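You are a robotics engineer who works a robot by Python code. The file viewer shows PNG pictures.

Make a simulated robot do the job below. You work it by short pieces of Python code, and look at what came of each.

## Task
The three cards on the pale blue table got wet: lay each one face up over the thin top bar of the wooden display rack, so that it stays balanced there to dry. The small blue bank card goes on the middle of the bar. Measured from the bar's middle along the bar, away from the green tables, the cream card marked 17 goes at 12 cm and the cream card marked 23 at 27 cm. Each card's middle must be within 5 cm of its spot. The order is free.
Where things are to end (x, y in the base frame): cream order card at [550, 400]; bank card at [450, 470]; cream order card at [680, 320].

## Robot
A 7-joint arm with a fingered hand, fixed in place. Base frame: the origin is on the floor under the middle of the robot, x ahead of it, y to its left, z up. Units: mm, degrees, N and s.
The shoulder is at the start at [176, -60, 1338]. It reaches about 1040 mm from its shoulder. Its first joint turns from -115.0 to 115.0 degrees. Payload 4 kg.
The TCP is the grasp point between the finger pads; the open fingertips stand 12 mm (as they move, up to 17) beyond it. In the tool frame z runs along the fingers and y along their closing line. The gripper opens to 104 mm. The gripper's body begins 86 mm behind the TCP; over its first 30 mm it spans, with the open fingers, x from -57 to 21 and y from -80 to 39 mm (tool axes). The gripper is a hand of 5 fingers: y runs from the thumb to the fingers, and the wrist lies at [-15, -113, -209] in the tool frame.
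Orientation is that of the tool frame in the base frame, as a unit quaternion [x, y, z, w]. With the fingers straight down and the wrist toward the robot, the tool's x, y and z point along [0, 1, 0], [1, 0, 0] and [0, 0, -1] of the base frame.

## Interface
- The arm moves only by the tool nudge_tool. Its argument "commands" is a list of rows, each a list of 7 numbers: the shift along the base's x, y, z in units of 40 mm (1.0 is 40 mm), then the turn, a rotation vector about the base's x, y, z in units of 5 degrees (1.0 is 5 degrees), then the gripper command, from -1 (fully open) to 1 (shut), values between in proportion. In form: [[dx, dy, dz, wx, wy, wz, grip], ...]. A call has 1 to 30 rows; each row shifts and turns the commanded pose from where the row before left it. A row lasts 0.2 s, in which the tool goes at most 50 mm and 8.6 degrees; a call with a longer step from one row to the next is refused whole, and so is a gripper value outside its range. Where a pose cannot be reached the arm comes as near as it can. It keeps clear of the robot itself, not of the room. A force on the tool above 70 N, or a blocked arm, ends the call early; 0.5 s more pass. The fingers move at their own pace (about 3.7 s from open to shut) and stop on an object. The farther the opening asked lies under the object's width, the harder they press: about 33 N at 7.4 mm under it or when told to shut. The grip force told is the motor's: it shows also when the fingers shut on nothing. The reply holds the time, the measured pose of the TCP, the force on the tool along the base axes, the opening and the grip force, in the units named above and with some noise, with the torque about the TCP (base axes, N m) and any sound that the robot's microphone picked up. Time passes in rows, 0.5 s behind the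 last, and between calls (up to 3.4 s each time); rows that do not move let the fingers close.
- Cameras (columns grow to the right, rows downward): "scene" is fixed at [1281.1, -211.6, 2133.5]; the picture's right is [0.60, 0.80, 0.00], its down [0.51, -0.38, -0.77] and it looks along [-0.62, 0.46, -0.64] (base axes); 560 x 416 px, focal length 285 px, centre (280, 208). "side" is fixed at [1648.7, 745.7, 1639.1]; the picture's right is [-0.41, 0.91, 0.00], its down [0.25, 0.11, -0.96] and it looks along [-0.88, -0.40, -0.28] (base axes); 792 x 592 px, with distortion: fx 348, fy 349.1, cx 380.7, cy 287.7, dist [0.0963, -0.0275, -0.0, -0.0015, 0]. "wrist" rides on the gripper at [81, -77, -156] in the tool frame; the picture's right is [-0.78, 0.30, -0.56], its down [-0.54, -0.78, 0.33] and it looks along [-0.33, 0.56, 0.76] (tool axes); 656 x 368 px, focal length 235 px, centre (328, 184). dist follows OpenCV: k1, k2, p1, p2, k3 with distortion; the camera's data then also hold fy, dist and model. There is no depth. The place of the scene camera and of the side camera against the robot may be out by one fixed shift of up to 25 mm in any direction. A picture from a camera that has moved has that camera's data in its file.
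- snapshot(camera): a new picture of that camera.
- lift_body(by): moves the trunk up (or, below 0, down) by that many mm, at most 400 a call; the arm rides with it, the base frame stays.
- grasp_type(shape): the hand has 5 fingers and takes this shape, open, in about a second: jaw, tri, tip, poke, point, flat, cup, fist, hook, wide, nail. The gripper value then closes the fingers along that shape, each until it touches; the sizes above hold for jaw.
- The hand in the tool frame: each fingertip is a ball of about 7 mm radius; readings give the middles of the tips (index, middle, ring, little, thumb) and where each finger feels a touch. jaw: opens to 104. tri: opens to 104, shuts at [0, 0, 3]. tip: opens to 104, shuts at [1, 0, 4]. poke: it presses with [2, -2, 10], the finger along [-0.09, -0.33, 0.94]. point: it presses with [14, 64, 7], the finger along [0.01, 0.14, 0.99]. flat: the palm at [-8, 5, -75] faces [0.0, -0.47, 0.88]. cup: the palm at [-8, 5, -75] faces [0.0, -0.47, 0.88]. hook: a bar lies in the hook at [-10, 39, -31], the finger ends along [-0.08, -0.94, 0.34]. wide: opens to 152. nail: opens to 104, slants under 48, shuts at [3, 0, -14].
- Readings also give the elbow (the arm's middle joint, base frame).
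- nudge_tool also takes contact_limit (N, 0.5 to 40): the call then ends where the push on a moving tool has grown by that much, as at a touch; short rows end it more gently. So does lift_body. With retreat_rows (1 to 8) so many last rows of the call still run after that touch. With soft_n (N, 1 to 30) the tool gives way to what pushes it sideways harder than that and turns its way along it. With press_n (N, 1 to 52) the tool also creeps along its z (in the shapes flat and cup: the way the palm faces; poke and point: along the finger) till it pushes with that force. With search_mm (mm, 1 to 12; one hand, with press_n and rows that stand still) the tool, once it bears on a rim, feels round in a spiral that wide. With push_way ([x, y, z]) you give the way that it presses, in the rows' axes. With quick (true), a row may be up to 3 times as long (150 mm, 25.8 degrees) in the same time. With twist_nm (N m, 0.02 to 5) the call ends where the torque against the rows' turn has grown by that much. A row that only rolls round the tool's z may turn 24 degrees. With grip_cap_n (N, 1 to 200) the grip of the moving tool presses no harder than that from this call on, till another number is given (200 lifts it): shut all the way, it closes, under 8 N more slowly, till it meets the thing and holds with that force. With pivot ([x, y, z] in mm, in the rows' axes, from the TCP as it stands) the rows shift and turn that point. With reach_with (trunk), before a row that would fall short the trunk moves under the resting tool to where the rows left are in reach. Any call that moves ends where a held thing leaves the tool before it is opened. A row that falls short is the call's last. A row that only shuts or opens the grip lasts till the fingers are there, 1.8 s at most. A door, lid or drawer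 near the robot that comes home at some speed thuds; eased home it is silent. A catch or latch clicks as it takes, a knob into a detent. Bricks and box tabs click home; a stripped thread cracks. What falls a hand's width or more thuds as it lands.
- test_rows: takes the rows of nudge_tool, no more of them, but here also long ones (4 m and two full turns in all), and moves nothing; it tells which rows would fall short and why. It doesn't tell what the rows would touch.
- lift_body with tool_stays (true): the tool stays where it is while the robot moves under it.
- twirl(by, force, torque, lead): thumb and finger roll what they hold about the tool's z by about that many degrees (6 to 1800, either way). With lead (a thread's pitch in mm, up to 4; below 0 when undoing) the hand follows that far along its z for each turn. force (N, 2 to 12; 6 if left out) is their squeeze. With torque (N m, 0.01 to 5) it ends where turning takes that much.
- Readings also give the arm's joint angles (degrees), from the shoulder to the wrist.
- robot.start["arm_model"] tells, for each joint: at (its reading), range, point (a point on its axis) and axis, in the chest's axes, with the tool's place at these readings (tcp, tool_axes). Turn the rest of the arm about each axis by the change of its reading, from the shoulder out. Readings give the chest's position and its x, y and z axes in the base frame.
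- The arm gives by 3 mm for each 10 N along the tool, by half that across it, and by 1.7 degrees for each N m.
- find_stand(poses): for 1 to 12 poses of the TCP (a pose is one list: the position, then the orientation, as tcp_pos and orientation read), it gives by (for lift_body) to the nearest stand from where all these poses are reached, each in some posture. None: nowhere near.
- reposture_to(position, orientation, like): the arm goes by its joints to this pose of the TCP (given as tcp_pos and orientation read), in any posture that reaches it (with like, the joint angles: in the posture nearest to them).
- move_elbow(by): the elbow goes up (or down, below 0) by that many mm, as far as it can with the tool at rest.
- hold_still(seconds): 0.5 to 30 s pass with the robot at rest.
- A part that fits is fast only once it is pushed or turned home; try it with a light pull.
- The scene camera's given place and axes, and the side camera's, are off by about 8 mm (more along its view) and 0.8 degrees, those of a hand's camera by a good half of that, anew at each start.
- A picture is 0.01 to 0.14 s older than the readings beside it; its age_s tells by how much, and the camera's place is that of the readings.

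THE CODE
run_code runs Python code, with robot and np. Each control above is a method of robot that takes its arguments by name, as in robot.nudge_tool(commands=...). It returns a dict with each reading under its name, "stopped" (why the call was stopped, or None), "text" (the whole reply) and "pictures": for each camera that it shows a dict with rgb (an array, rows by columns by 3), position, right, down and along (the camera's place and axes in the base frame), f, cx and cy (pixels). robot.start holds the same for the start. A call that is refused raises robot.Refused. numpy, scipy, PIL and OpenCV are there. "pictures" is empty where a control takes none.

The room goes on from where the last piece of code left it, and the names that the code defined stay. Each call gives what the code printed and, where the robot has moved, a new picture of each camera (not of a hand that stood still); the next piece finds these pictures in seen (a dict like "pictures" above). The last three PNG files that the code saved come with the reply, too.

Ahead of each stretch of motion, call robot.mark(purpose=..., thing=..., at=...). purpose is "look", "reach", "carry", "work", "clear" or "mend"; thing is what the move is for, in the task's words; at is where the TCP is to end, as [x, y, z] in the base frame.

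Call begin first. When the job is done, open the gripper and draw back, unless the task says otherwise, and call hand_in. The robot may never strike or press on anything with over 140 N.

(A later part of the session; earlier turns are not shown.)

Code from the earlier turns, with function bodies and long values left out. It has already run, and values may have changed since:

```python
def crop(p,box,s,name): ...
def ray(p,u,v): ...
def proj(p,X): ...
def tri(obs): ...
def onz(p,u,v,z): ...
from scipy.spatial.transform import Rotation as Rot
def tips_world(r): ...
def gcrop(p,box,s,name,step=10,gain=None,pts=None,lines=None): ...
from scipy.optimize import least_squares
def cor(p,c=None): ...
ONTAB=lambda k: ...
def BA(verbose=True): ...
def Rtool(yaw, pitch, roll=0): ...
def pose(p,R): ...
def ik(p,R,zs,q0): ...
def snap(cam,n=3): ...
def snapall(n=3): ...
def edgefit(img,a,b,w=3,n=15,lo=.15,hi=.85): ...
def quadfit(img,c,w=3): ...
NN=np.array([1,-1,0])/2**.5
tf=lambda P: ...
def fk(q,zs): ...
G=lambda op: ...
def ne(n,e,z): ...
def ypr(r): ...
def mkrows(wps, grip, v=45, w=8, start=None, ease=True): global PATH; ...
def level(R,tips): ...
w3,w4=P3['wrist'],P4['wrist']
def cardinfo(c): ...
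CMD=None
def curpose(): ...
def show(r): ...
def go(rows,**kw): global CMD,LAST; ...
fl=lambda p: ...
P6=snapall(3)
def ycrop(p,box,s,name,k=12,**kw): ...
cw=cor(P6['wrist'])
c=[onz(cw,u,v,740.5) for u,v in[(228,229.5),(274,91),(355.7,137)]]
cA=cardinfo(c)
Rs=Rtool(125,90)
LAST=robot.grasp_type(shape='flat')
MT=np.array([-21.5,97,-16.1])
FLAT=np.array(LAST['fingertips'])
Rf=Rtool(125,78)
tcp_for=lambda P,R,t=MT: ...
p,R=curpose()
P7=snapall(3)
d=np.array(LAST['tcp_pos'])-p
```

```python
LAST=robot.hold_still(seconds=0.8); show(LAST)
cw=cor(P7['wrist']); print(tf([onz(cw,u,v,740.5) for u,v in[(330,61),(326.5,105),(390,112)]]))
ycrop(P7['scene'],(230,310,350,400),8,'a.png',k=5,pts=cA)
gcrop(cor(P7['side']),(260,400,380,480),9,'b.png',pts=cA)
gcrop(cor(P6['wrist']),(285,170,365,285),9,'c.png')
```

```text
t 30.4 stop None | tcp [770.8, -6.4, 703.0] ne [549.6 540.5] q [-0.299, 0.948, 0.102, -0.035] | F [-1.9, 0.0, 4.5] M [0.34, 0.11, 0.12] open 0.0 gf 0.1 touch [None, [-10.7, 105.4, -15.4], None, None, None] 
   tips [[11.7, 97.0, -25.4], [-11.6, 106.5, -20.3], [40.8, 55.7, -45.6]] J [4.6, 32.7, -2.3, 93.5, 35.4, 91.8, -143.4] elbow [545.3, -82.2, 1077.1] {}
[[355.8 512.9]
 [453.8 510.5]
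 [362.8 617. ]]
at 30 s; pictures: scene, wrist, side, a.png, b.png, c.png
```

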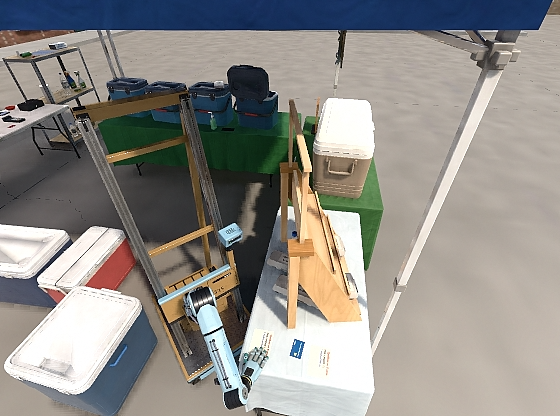

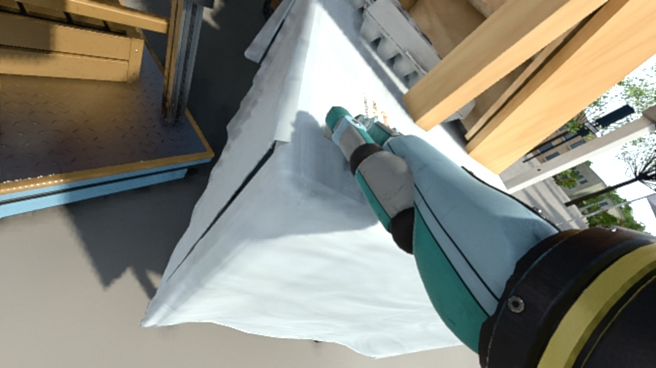

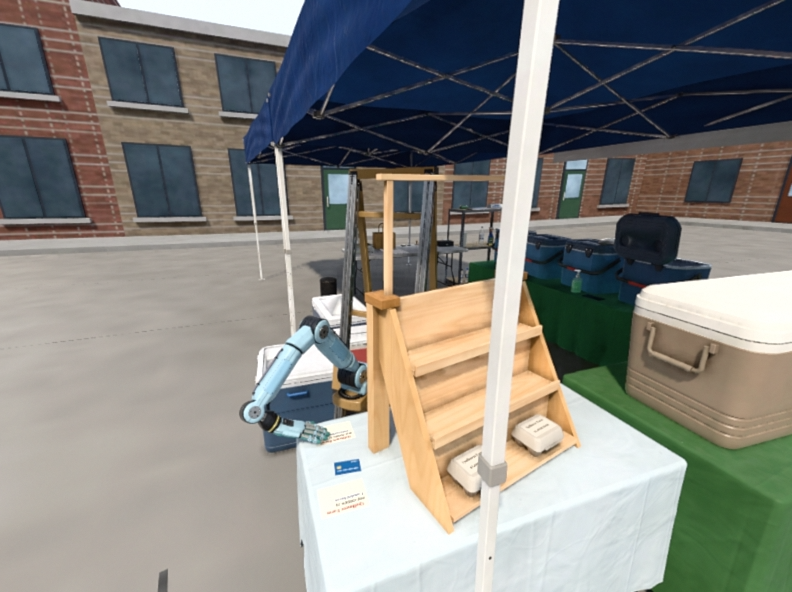

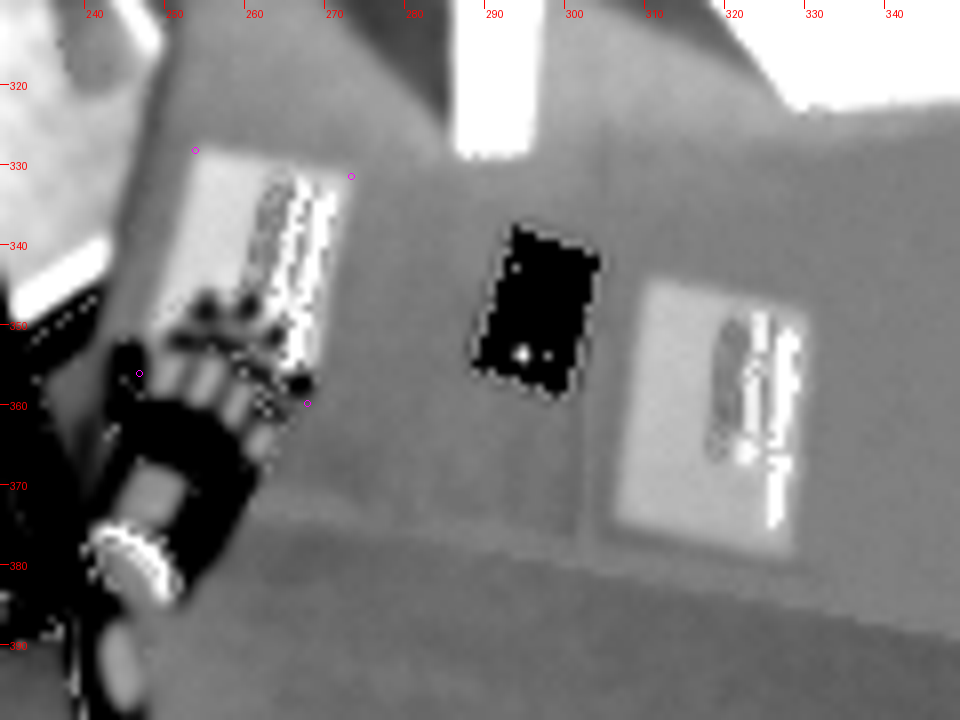

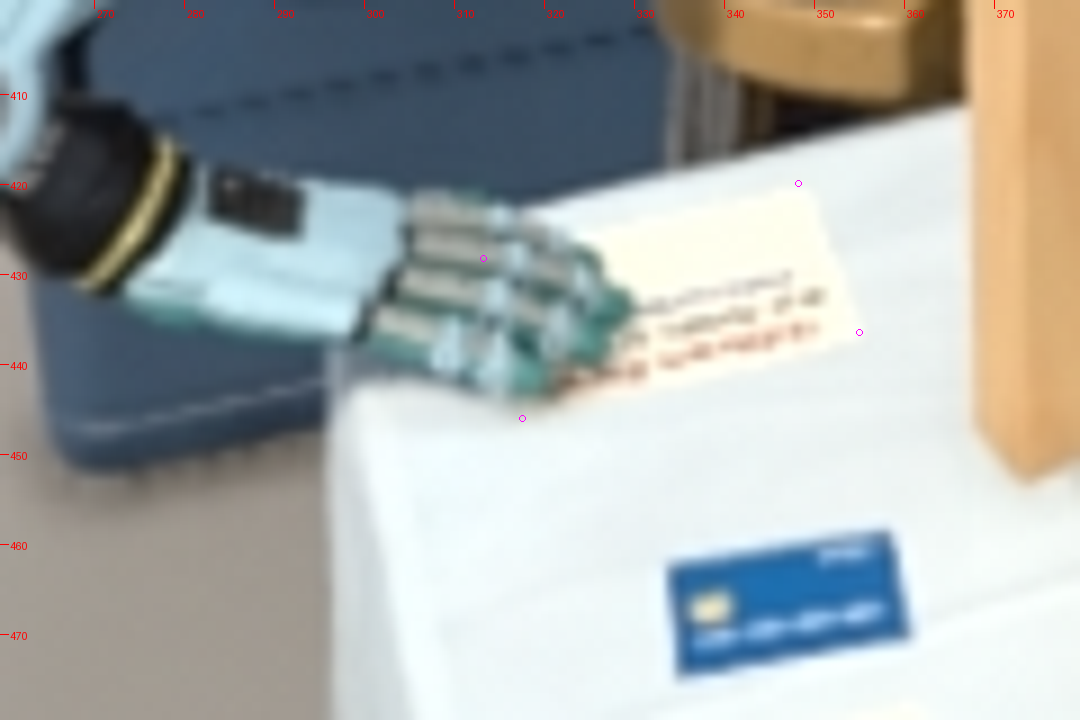

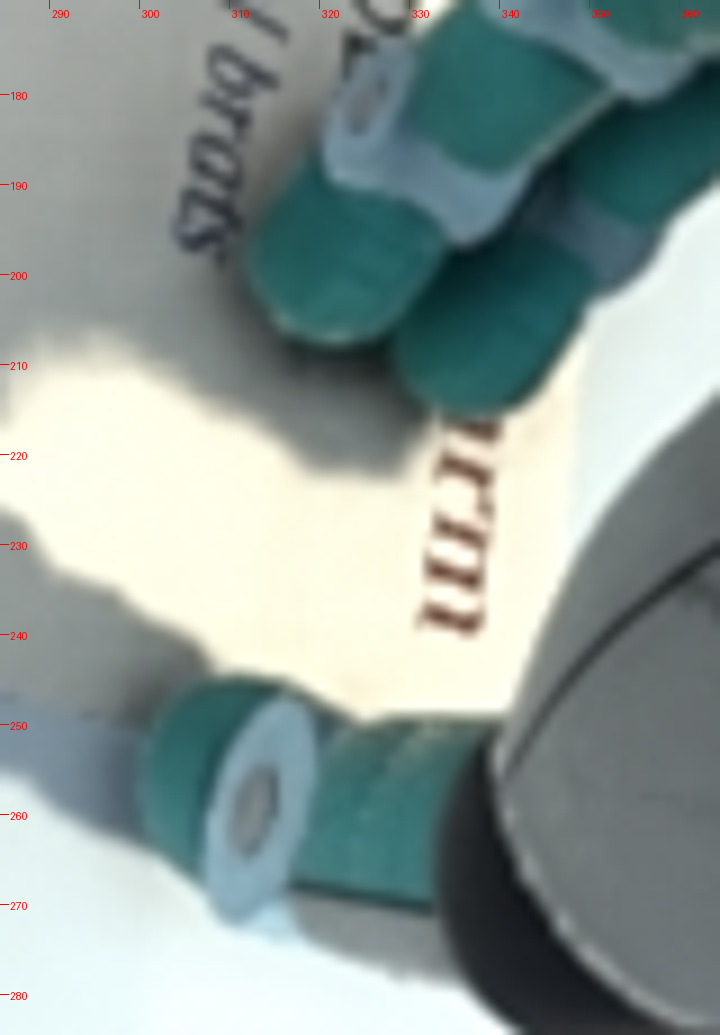

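```python
print('carton',tf([onz(cor(w4),u,v,740) for u,v in[(328,36),(355,58)]]),'leg',tf([onz(cor(w4),u,v,740) for u,v in[(337.5,101),(346,146.5)]]))
NT=np.array([0,20,12.])
Rr=Rtool(134,97)
robot.mark(purpose='mend',thing='cream card marked 17',at=fl(tcp_for(ne(349,563.7,740),Rr,NT)))
p,R=curpose()
go(mkrows([(p+[0,0,45],Rtool(126,80)),(ne(450,560,778),Rtool(132,92))],-1,v=35,w=6))
LAST=robot.grasp_type(shape='tri')
rows=mkrows([(tcp_for(ne(355,563.7,765),Rr,NT),Rr),(tcp_for(ne(349,563.7,752),Rr,NT),Rr)],G(30),v=11)
print(len(rows)); go(rows)
print(tf(tips_world(LAST)),tips_world(LAST)[:,2])
```

```text
carton [[146.  646.6]
 [154.1 695.8]] leg [[266.3 667.2]
 [330.2 680.9]]
t 32.0 stop None | tcp [720.2, 76.7, 776.8] ne [455.  563.5] q [-0.357, 0.934, -0.021, 0.011] | F [-0.2, 0.4, -0.4] M [0.03, -0.02, -0.02] open 0.0 gf 0.1 touch None 
   tips [[11.7, 97.0, -25.4], [-11.0, 106.0, -18.6], [40.9, 56.1, -46.5]] J [-6.6, 17.4, 1.3, 100.2, 27.8, 83.8, -132.5] elbow [447.0, -40.7, 1131.5] {}
10
t 35.4 stop None | tcp [651.3, 140.9, 766.0] ne [360.9 560.2] q [-0.375, 0.925, -0.057, 0.02] | F [0.7, 0.1, -0.4] M [-0.02, 0.01, -0.02] open 30.9 gf 0.0 touch None 
   tips [[7.6, 20.6, 4.2], [-9.6, 21.8, 4.0], [0.1, -22.5, 3.4]] J [-13.7, 10.9, 5.7, 110.2, 27.0, 74.4, -125.5] elbow [401.1, -27.2, 1148.5] {}
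[[340.8 552.8]
 [339.9 570.1]
 [362.1 585.3]
 [362.5 597.2]
 [383.6 559.7]] [759.39283848 759.34791414 821.04956471 826.95853241 765.33578951]
at 35 s; pictures: scene, wrist, side
```

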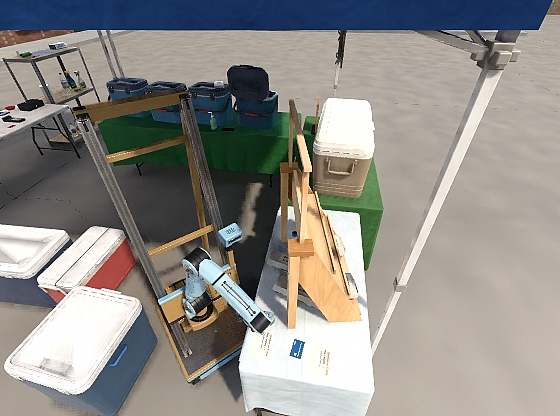

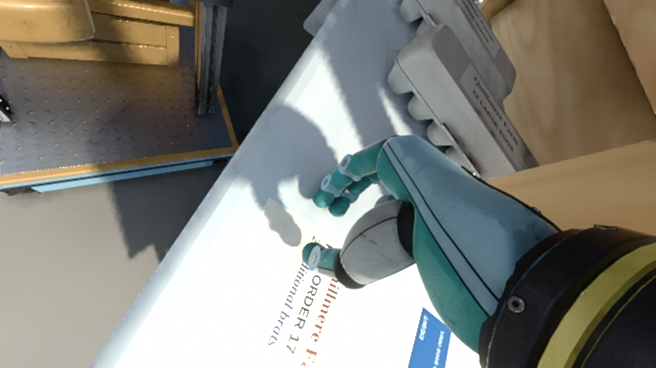

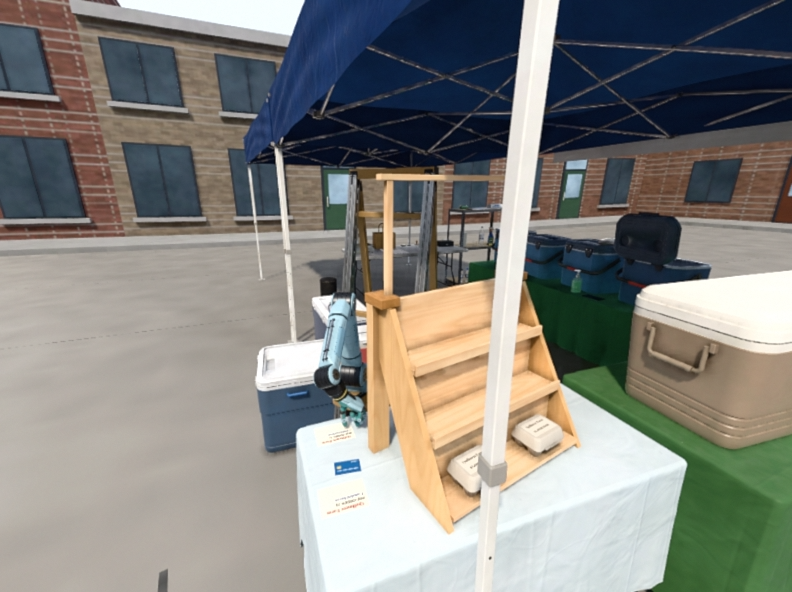

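```python
def go(rows,**kw):
    global LAST,CMD
    p,R=curpose();p=p.copy()
    for i in range(0,len(rows),30):
        LAST=robot.nudge_tool(commands=rows[i:i+30],**kw)
        if LAST['stopped']: break
    for r in rows: p=p+np.array(r[:3])*40;R=Rot.from_rotvec(np.radians(np.array(r[3:6])*5))*R
    m=np.array(LAST['tcp_pos'])
    if 'press_n' in kw: p[2]=m[2]
    CMD=None if (LAST['stopped'] or np.linalg.norm(p-m)>15) else (p,R)
    show(LAST); return LAST
def row(d,g,w=(0,0,0)): return [float(v) for v in (*(np.array(d)/40),*(np.array(w)/5),g)]
go([row(ne(3,1,-4),G(30))]*2+[row((0,0,-1.5),G(30))]*8,contact_limit=3)
print(tf(tips_world(LAST))[:2],tips_world(LAST)[:,2])
robot.mark(purpose='work',thing='cream card marked 17',at=fl(tcp_for(ne(460,562,740),Rr,NT)))
go([row(ne(5,-.07,0),G(30))]*7,press_n=4,push_way=[0,0,-1])
print(tf(tips_world(LAST))[:2],tips_world(LAST)[:,2])
P8=snapall(3)
ycrop(P8['wrist'],(150,120,420,368),4,'a.png',k=8,step=20,pts=cA)
ycrop(P8['side'],(280,400,380,480),9,'b.png',k=5,pts=cA)
```

```text
t 37.2 stop stopped in row 6: the force on the tool changed by as much as was asked; the commanded pose now lies on the row's line, as far along as the tool got | tcp [657.7, 137.0, 754.6] ne [368.2 561.9] q [-0.375, 0.925, -0.055, 0.02] | F [-0.8, -0.6, 0.7] M [0.03, 0.02, 0.03] open 31.2 gf 0.0 touch [[7.0, 22.4, 11.5], None, None, None, None] 
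   tips [[8.1, 21.7, 3.3], [-9.6, 21.8, 4.0], [0.1, -22.5, 3.4]] J [-13.2, 12.2, 5.6, 110.3, 26.9, 73.4, -126.6] elbow [408.1, -26.4, 1145.2] {}
[[346.9 554.1]
 [347.2 571.8]] [748.82274989 748.0406182  809.68397979 815.60974817 753.85145172]
t 39.2 stop None | tcp [682.4, 112.6, 753.5] ne [402.9 562.1] q [-0.373, 0.926, -0.056, 0.021] | F [-2.6, 0.5, 6.5] M [0.15, 0.09, 0.03] open 30.5 gf 0.1 touch [[10.1, 22.8, 11.7], [-13.8, 20.5, 11.3], None, None, None] 
   tips [[8.1, 21.7, 3.3], [-9.6, 21.8, 4.0], [0.1, -22.5, 3.4]] J [-10.7, 14.1, 4.3, 107.6, 25.8, 75.6, -129.2] elbow [424.7, -30.5, 1138.7] {}
[[381.6 554.5]
 [381.9 572.1]] [747.65692884 746.89896259 808.62047367 814.56331568 752.81012376]
at 39 s; pictures: scene, wrist, side, a.png, b.png
```

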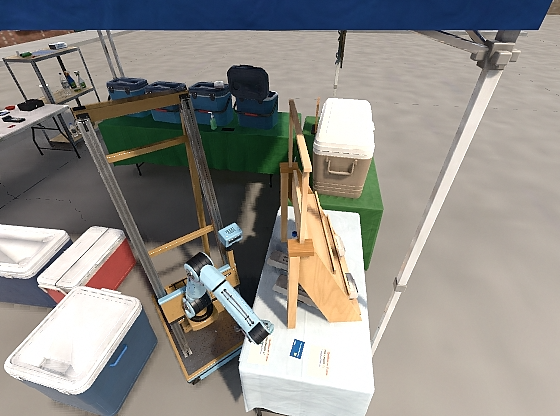

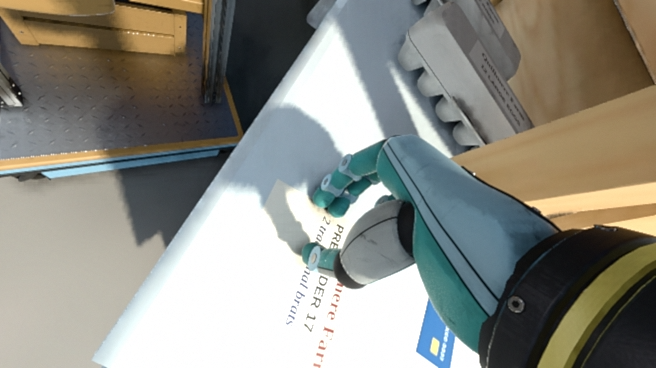

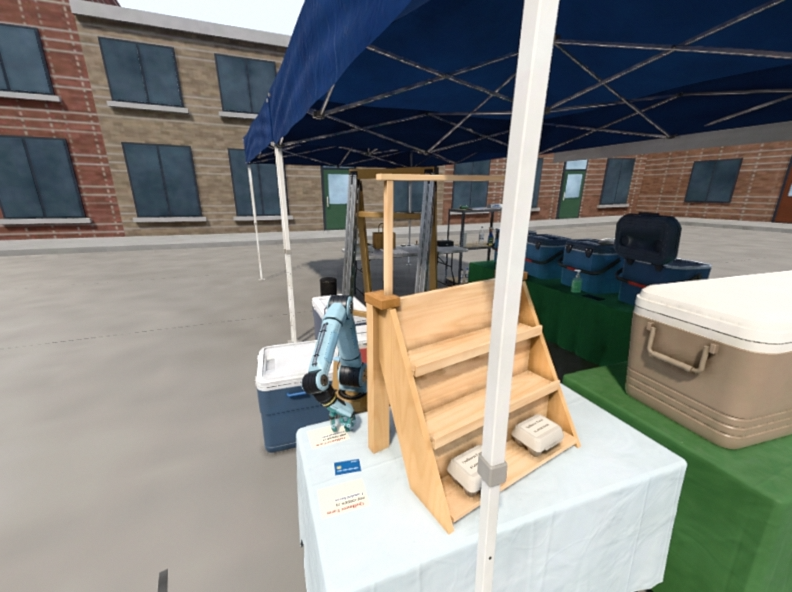

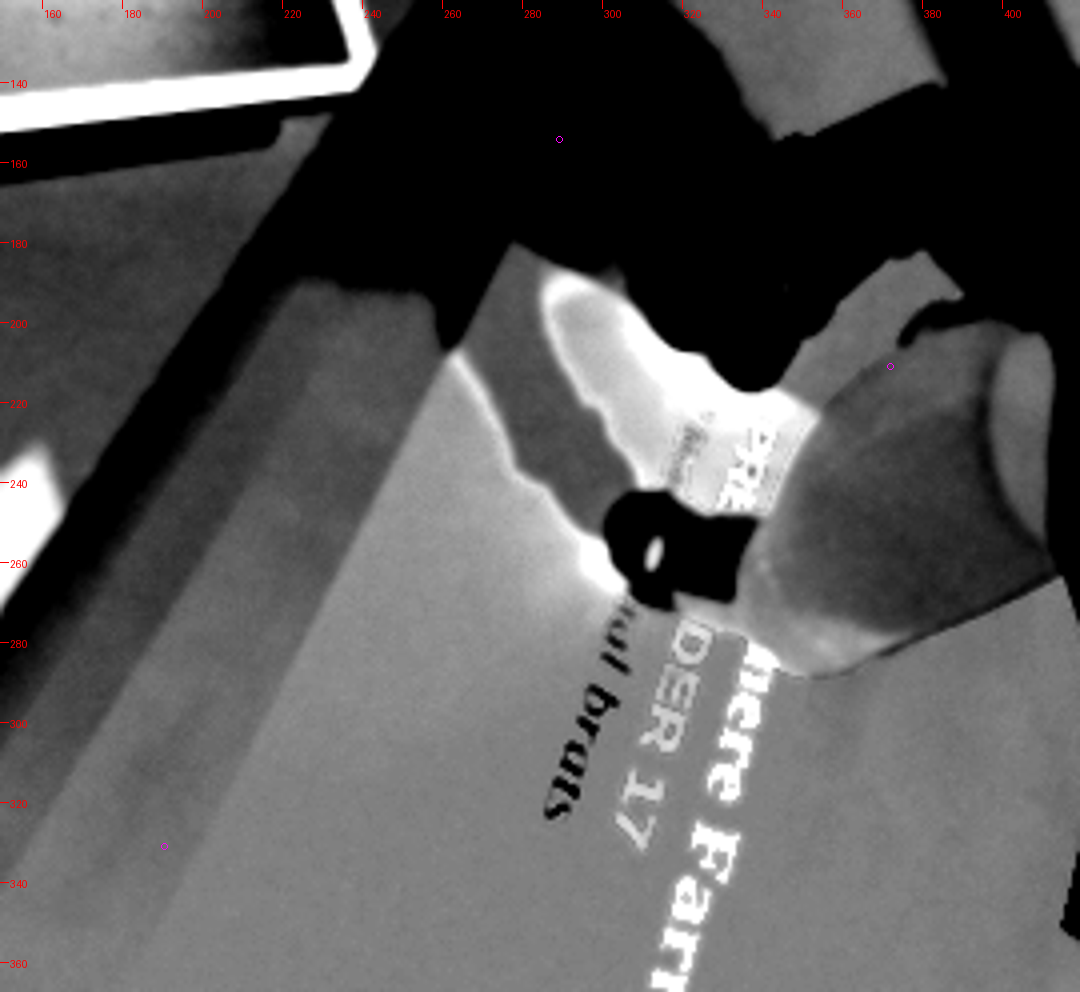

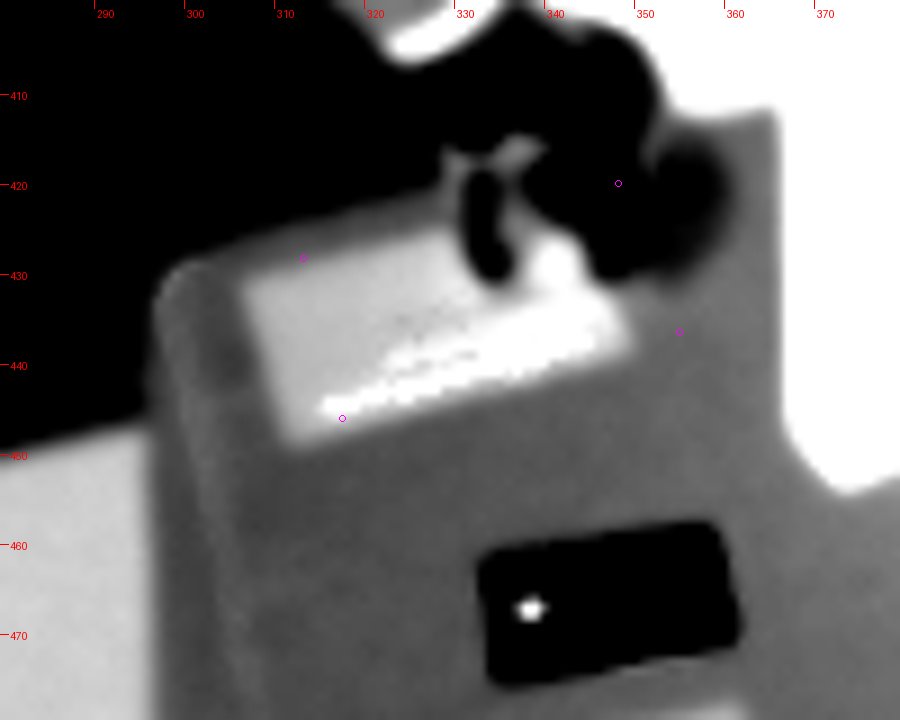

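```python
cw=cor(P8['wrist']); pts=tf([onz(cw,u,v,740.5) for u,v in[(277.7,179.8),(186.5,355),(354,222)]]); print(pts)
n_in=(pts[0,0]+pts[2,0])/2; dn=460-n_in; print(dn)
p,R=curpose()
go(mkrows([(p+ne(dn,2,0),R)],G(30),v=8),press_n=4,push_way=[0,0,-1])
P9=snapall(3)
ycrop(P9['wrist'],(120,120,420,368),4,'a.png',k=8,step=20)
ycrop(P9['side'],(270,400,370,480),9,'b.png',k=5)
```

```text
[[384.1 514.6]
 [507.7 515.6]
 [380.4 597.2]]
77.75
t 42.0 stop None | tcp [739.4, 57.6, 754.9] ne [482.1 563.6] q [-0.373, 0.926, -0.057, 0.02] | F [-0.7, 1.6, 4.0] M [0.06, 0.1, -0.03] open 31.1 gf 0.0 touch [[8.7, 23.2, 12.1], None, None, None, None] 
   tips [[8.1, 21.7, 3.3], [-8.6, 21.9, 2.6], [0.1, -22.5, 3.4]] J [-5.5, 19.7, 2.1, 99.4, 23.3, 80.8, -134.0] elbow [463.6, -39.6, 1125.0] {}
at 42 s; pictures: scene, wrist, side, a.png, b.png
```

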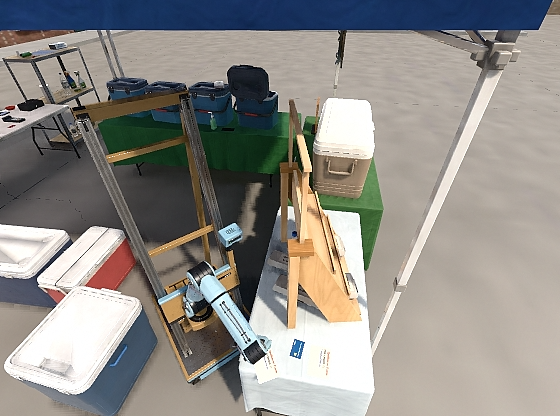

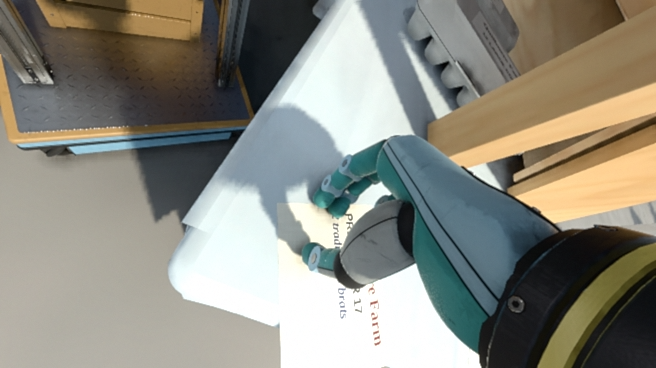

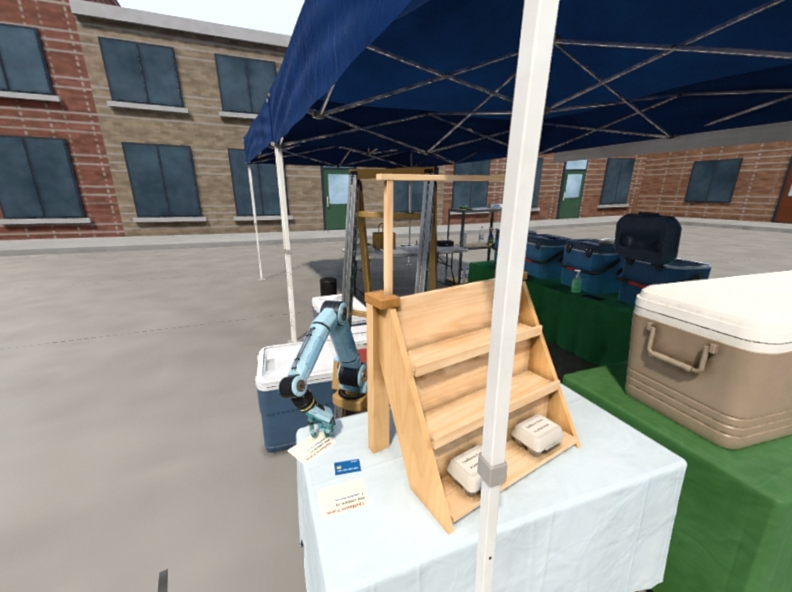

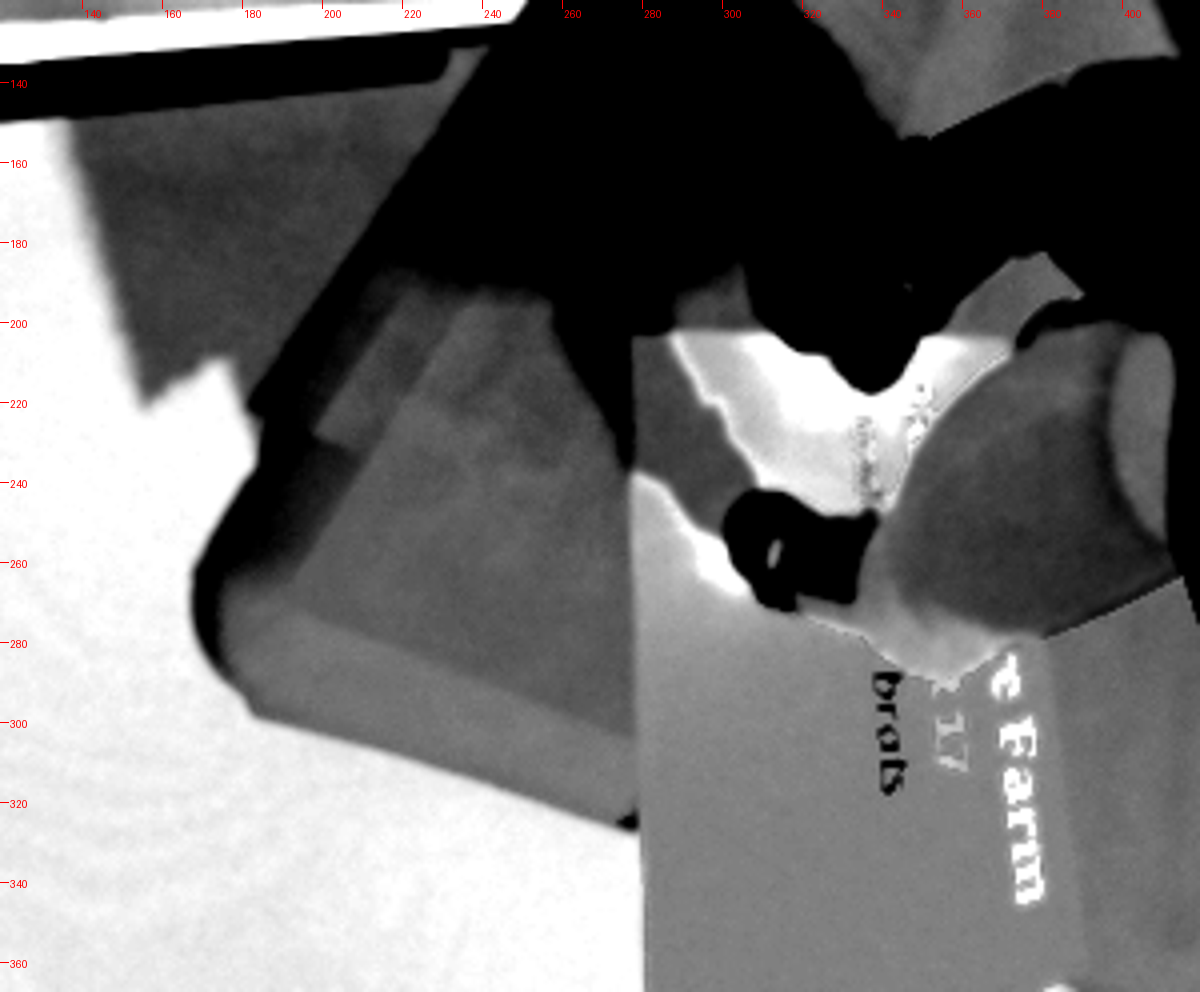

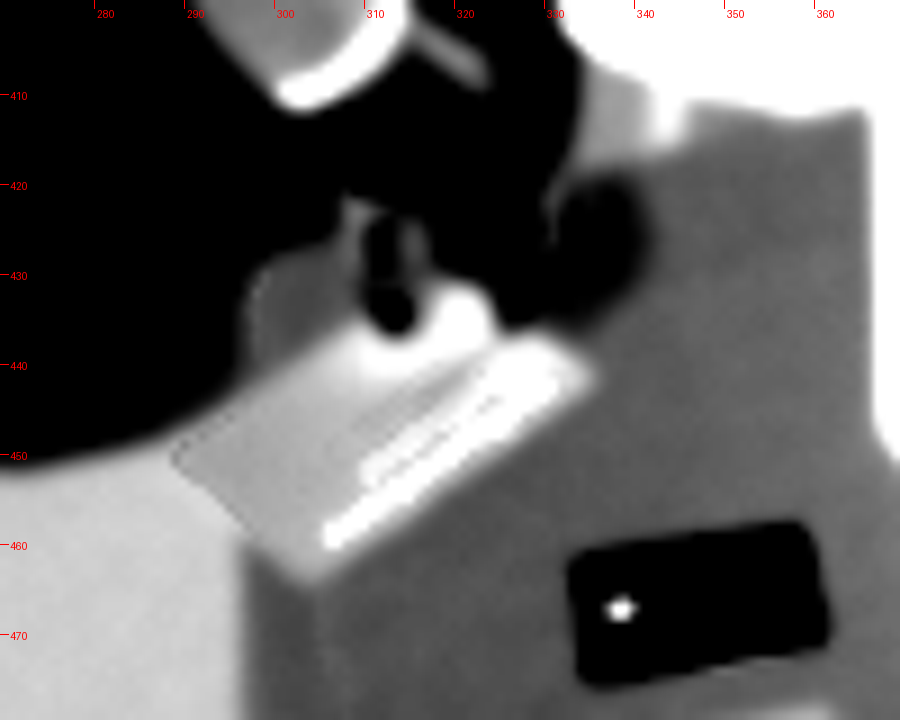

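```python
def rect(x,L,W,z=740.5):
    a=np.radians(x[2]);u=np.array([np.cos(a),np.sin(a),0]);v=np.array([np.sin(a),-np.cos(a),0]);c=np.array([x[0],x[1],z])
    return np.array([c-u*L/2-v*W/2,c+u*L/2-v*W/2,c+u*L/2+v*W/2,c-u*L/2+v*W/2])
def fitcard(pts,x0,L,W):
    # pts: (world point, side 0..3 | 'c0'..'c3')
    def f(x):
        c=rect(x,L,W);r=[]
        for P,k in pts:
            if isinstance(k,str): r+=list((P-c[int(k[1])])[:2])
            else:
                d=c[(k+1)%4]-c[k];d/=np.linalg.norm(d);r.append(np.cross(d,P-c[k])[2])
        return r
    s=least_squares(f,x0);print('fit',s.x.round(1),'res',np.round(s.fun,1));return s.x
cw=cor(P9['wrist']);cs=cor(P9['side']);cc=cor(P9['scene'])
xa=fitcard([(onz(cw,u,v,740.5),k) for u,v,k in[(277.3,202.5,'c1'),(279,327,0),(280.5,365,0),(368,203.5,1),(381,285,2),(390,355,2)]],[780,40,160],140,100)
xs=fitcard([(onz(cs,u,v,740.5),k) for u,v,k in[(288,450.3,'c0'),(336.3,441.3,'c2'),(303.5,465,'c3')]],[780,40,160],140,100)
cA=cardinfo(rect(xa,140,100))
print('edge',tf([onz(cw,u,v,740) for u,v in[(190,300.3),(275,326.5),(200,274),(275,303)]]))
ycrop(P9['scene'],(230,320,310,400),10,'a.png',k=5,pts=cA)
```

```text
fit [790.6  58.2 163.4] res [ 0.7  0.5  0.4  0.   0.6 -0.3  0. ]
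fit [791.8  62.3 163. ] res [-1.1  2.7 -1.5 -0.9  2.7 -1.8]
corners ne [[603.2, 589.5], [480.0, 522.9], [432.5, 610.9], [555.7, 677.4]] mid [790.6  58.2 740.5] [517.9 600.2] sides [140. 100. 140. 100.] yaw 163.4
edge [[561.  503.2]
 [559.1 562.1]
 [546.1 500.4]
 [545.8 555.3]]
at 42 s; pictures: a.png
```

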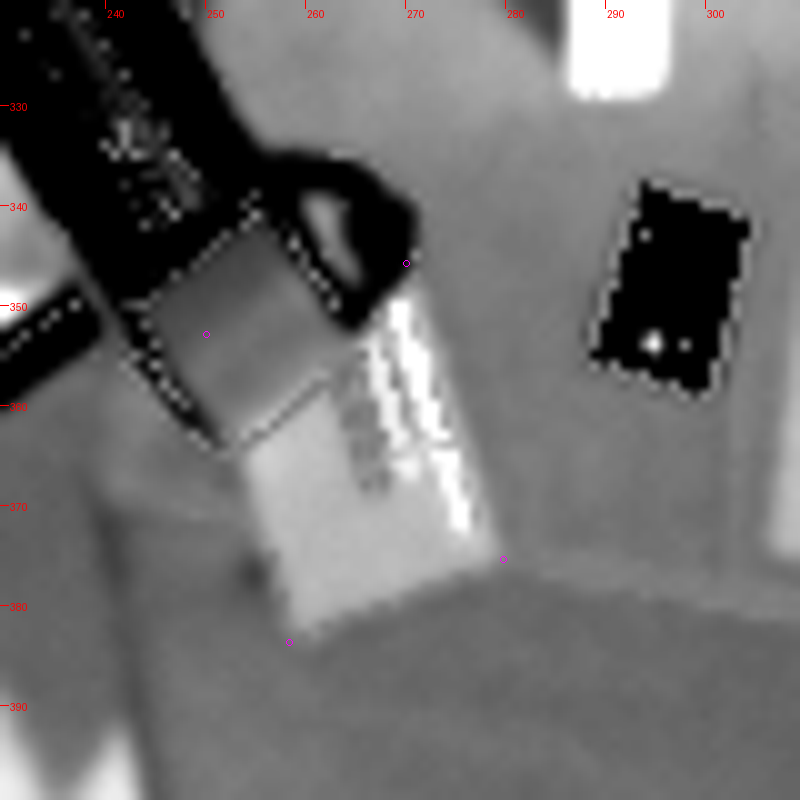

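```python
Rp=Rtool(120,0); zd=Rp.apply([0,0,1])
PIN=ne(580,595.5,741)-3.5*zd
PRE=PIN-45*zd
p,R=curpose()
rows=mkrows([(p+ne(-2,0,36),R),(ne(595,582,800),Rtool(126,55)),(PRE+ne(10,0,36),Rtool(121,14)),(PRE,Rp)],G(30),v=35,w=8)
HP=np.array([[0,-30,12],[0,-45,-30],[0,-68,-80],[0,-80,-116],[-57,-80,-116],[100,-77,-140],[81,-95,-156],[-15,-113,-209],[-40,-18,-55],[0,22,13]])
def clear():
    for P,Rk in zip(PATH[0],PATH[1]):
        W=P+Rk.apply(HP); d=np.hypot(np.maximum(W@NN-605,0),np.maximum(W[:,2]-740,0)); print(int(d.min()),d.argmin(),end=' | ')
    print()
clear()
print(len(rows),robot.test_rows(commands=rows+[row(45*zd,G(30))])['text'])
```

```text
0 9 | 14 9 | 32 9 | 37 0 | 36 0 | 34 0 | 31 0 | 28 0 | 26 0 | 25 0 | 24 0 | 22 0 | 20 0 | 18 0 | 13 0 | 10 0 | 
15 every row is in reach
fingertips at the last pose, as now bent (base frame): [[825.0, 7.0, 761.0], [840.0, 15.0, 761.0], [883.0, -28.0, 732.0], [896.0, -27.0, 731.0], [833.0, 10.0, 717.0]]
at 42 s; pictures: scene, wrist, side
```

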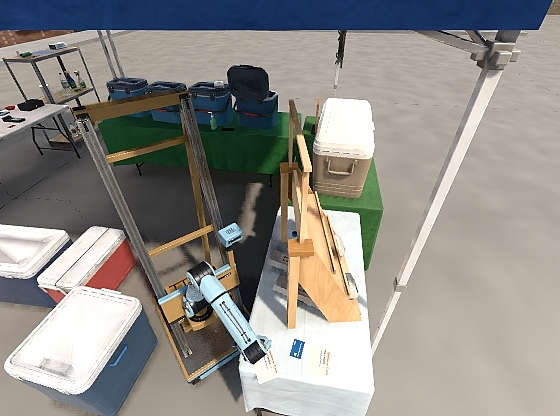

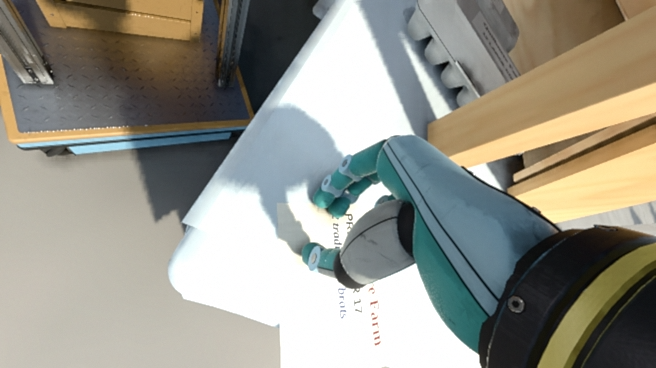

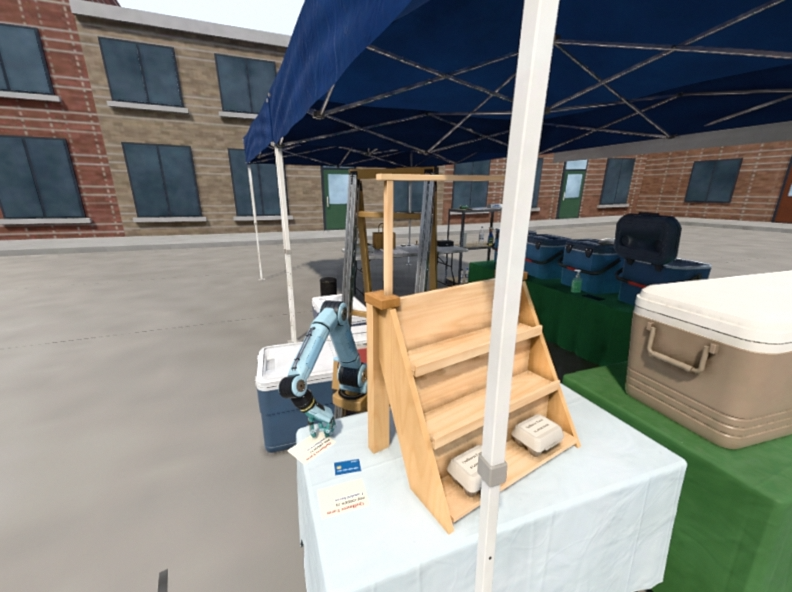

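```python
PRE=PIN-55*zd
rows=mkrows([(p+ne(-2,0,40),R),(ne(600,582,805),Rtool(126,55)),(PRE+ne(12,0,38),Rtool(121,14)),(PRE,Rp)],G(30),v=32,w=7)
robot.mark(purpose='reach',thing='cream card marked 17',at=fl(PIN))
go(rows)
P10=snapall(3)
gcrop(cor(P10['wrist']),(160,80,460,330),4,'a.png',step=20,lines=[np.vstack([cA,cA[:1]]),[ne(560,500,740),ne(560,800,740)]],pts=[PIN+3.5*zd])
```

```text
t 45.7 stop None | tcp [860.7, -40.5, 740.3] ne [637.2 580. ] q [-0.182, 0.686, 0.68, -0.184] | F [0.1, 1.4, -0.3] M [-0.02, 0.0, -0.01] open 30.4 gf 0.1 touch None 
   tips [[9.3, 22.4, 4.4], [-8.6, 21.9, 2.6], [0.1, -22.5, 3.4]] J [40.7, 85.9, 65.3, 65.7, 47.5, 108.4, -101.9] elbow [630.1, -312.6, 747.9] {}
at 46 s; pictures: scene, wrist, side, a.png
```

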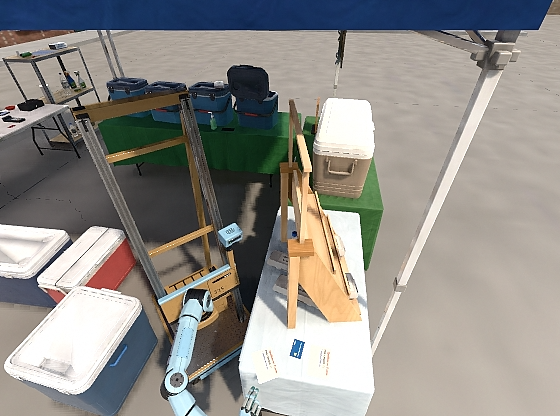

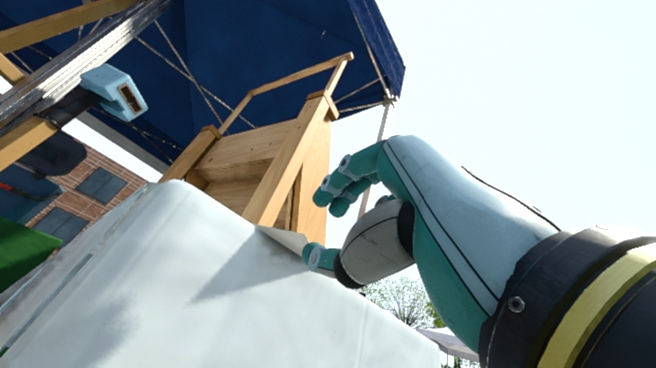

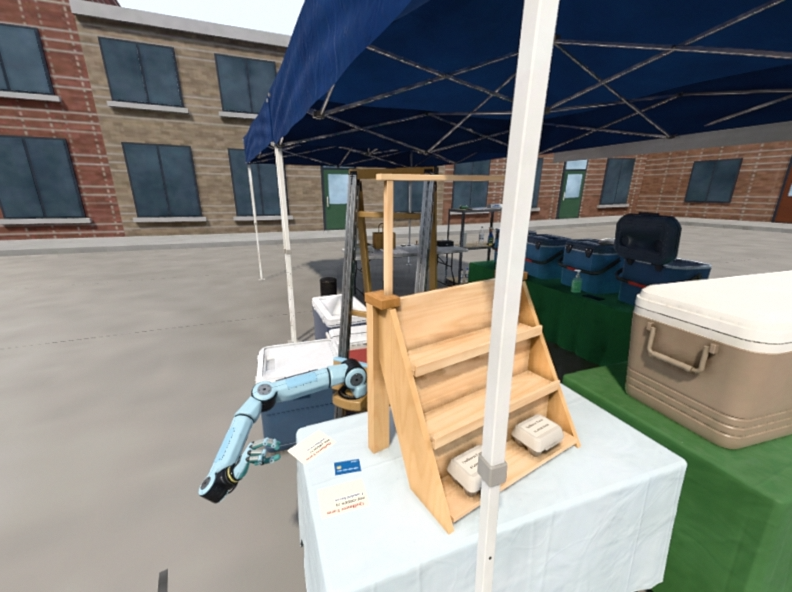

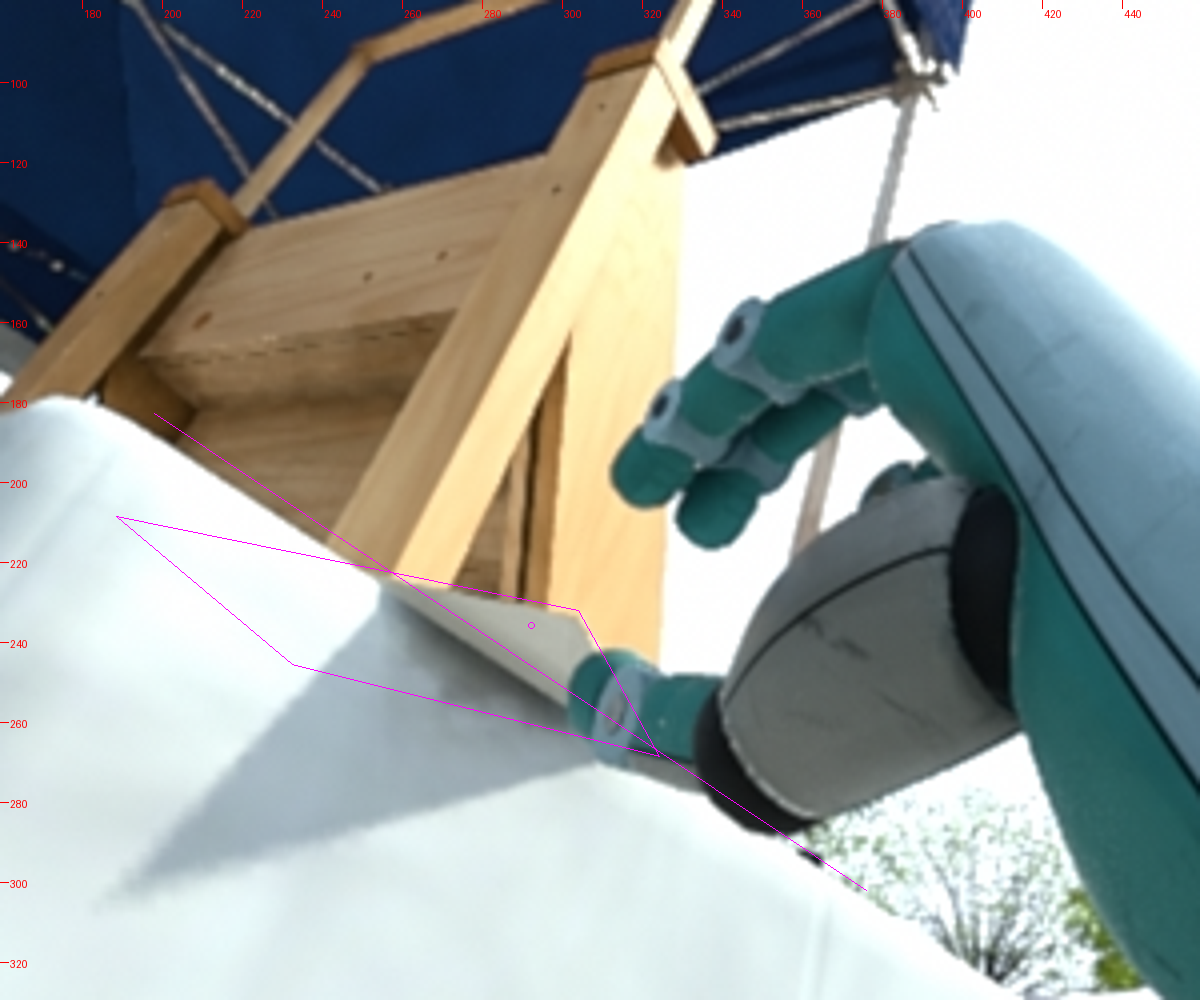

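```python
go(mkrows([(PIN,Rp)],lambda s:G(30 if s<.5 else 18),v=14),grip_cap_n=9)
go([row((0,0,0),1)]*2)
P11=snapall(3)
gcrop(cor(P11['wrist']),(200,140,420,300),5,'a.png',step=20,lines=[np.vstack([cA,cA[:1]])],pts=tips_world(LAST))
gcrop(cor(P11['side']),(250,410,360,490),9,'b.png',pts=cA)
```

```text
t 47.3 stop None | tcp [836.0, 6.7, 738.8] ne [586.4 595.9] q [-0.18, 0.688, 0.679, -0.183] | F [-0.8, -0.1, -0.6] M [0.02, 0.0, -0.04] open 17.4 gf 0.1 touch None 
   tips [[8.2, 15.9, 3.8], [-9.1, 15.8, 4.1], [0.4, -17.0, 3.5]] J [42.3, 86.9, 69.3, 75.2, 43.7, 100.2, -106.0] elbow [623.6, -317.5, 748.5] {}
t 49.1 stop None | tcp [836.3, 6.3, 738.7] ne [586.9 595.8] q [-0.181, 0.687, 0.679, -0.183] | F [-0.7, 0.4, 0.7] M [0.03, 0.0, 0.0] open 0.0 gf 8.7 touch [[8.8, -0.5, 4.3], [-7.7, -0.3, 3.0], None, None, [0.0, -0.1, 1.8]] 
   tips [[9.1, 5.5, 4.7], [-8.1, 4.8, 4.4], [-0.1, -6.1, 3.0]] J [42.3, 87.0, 69.2, 75.1, 43.7, 100.3, -106.0] elbow [623.6, -317.5, 748.5] {}
at 49 s; pictures: scene, wrist, side, a.png, b.png
```

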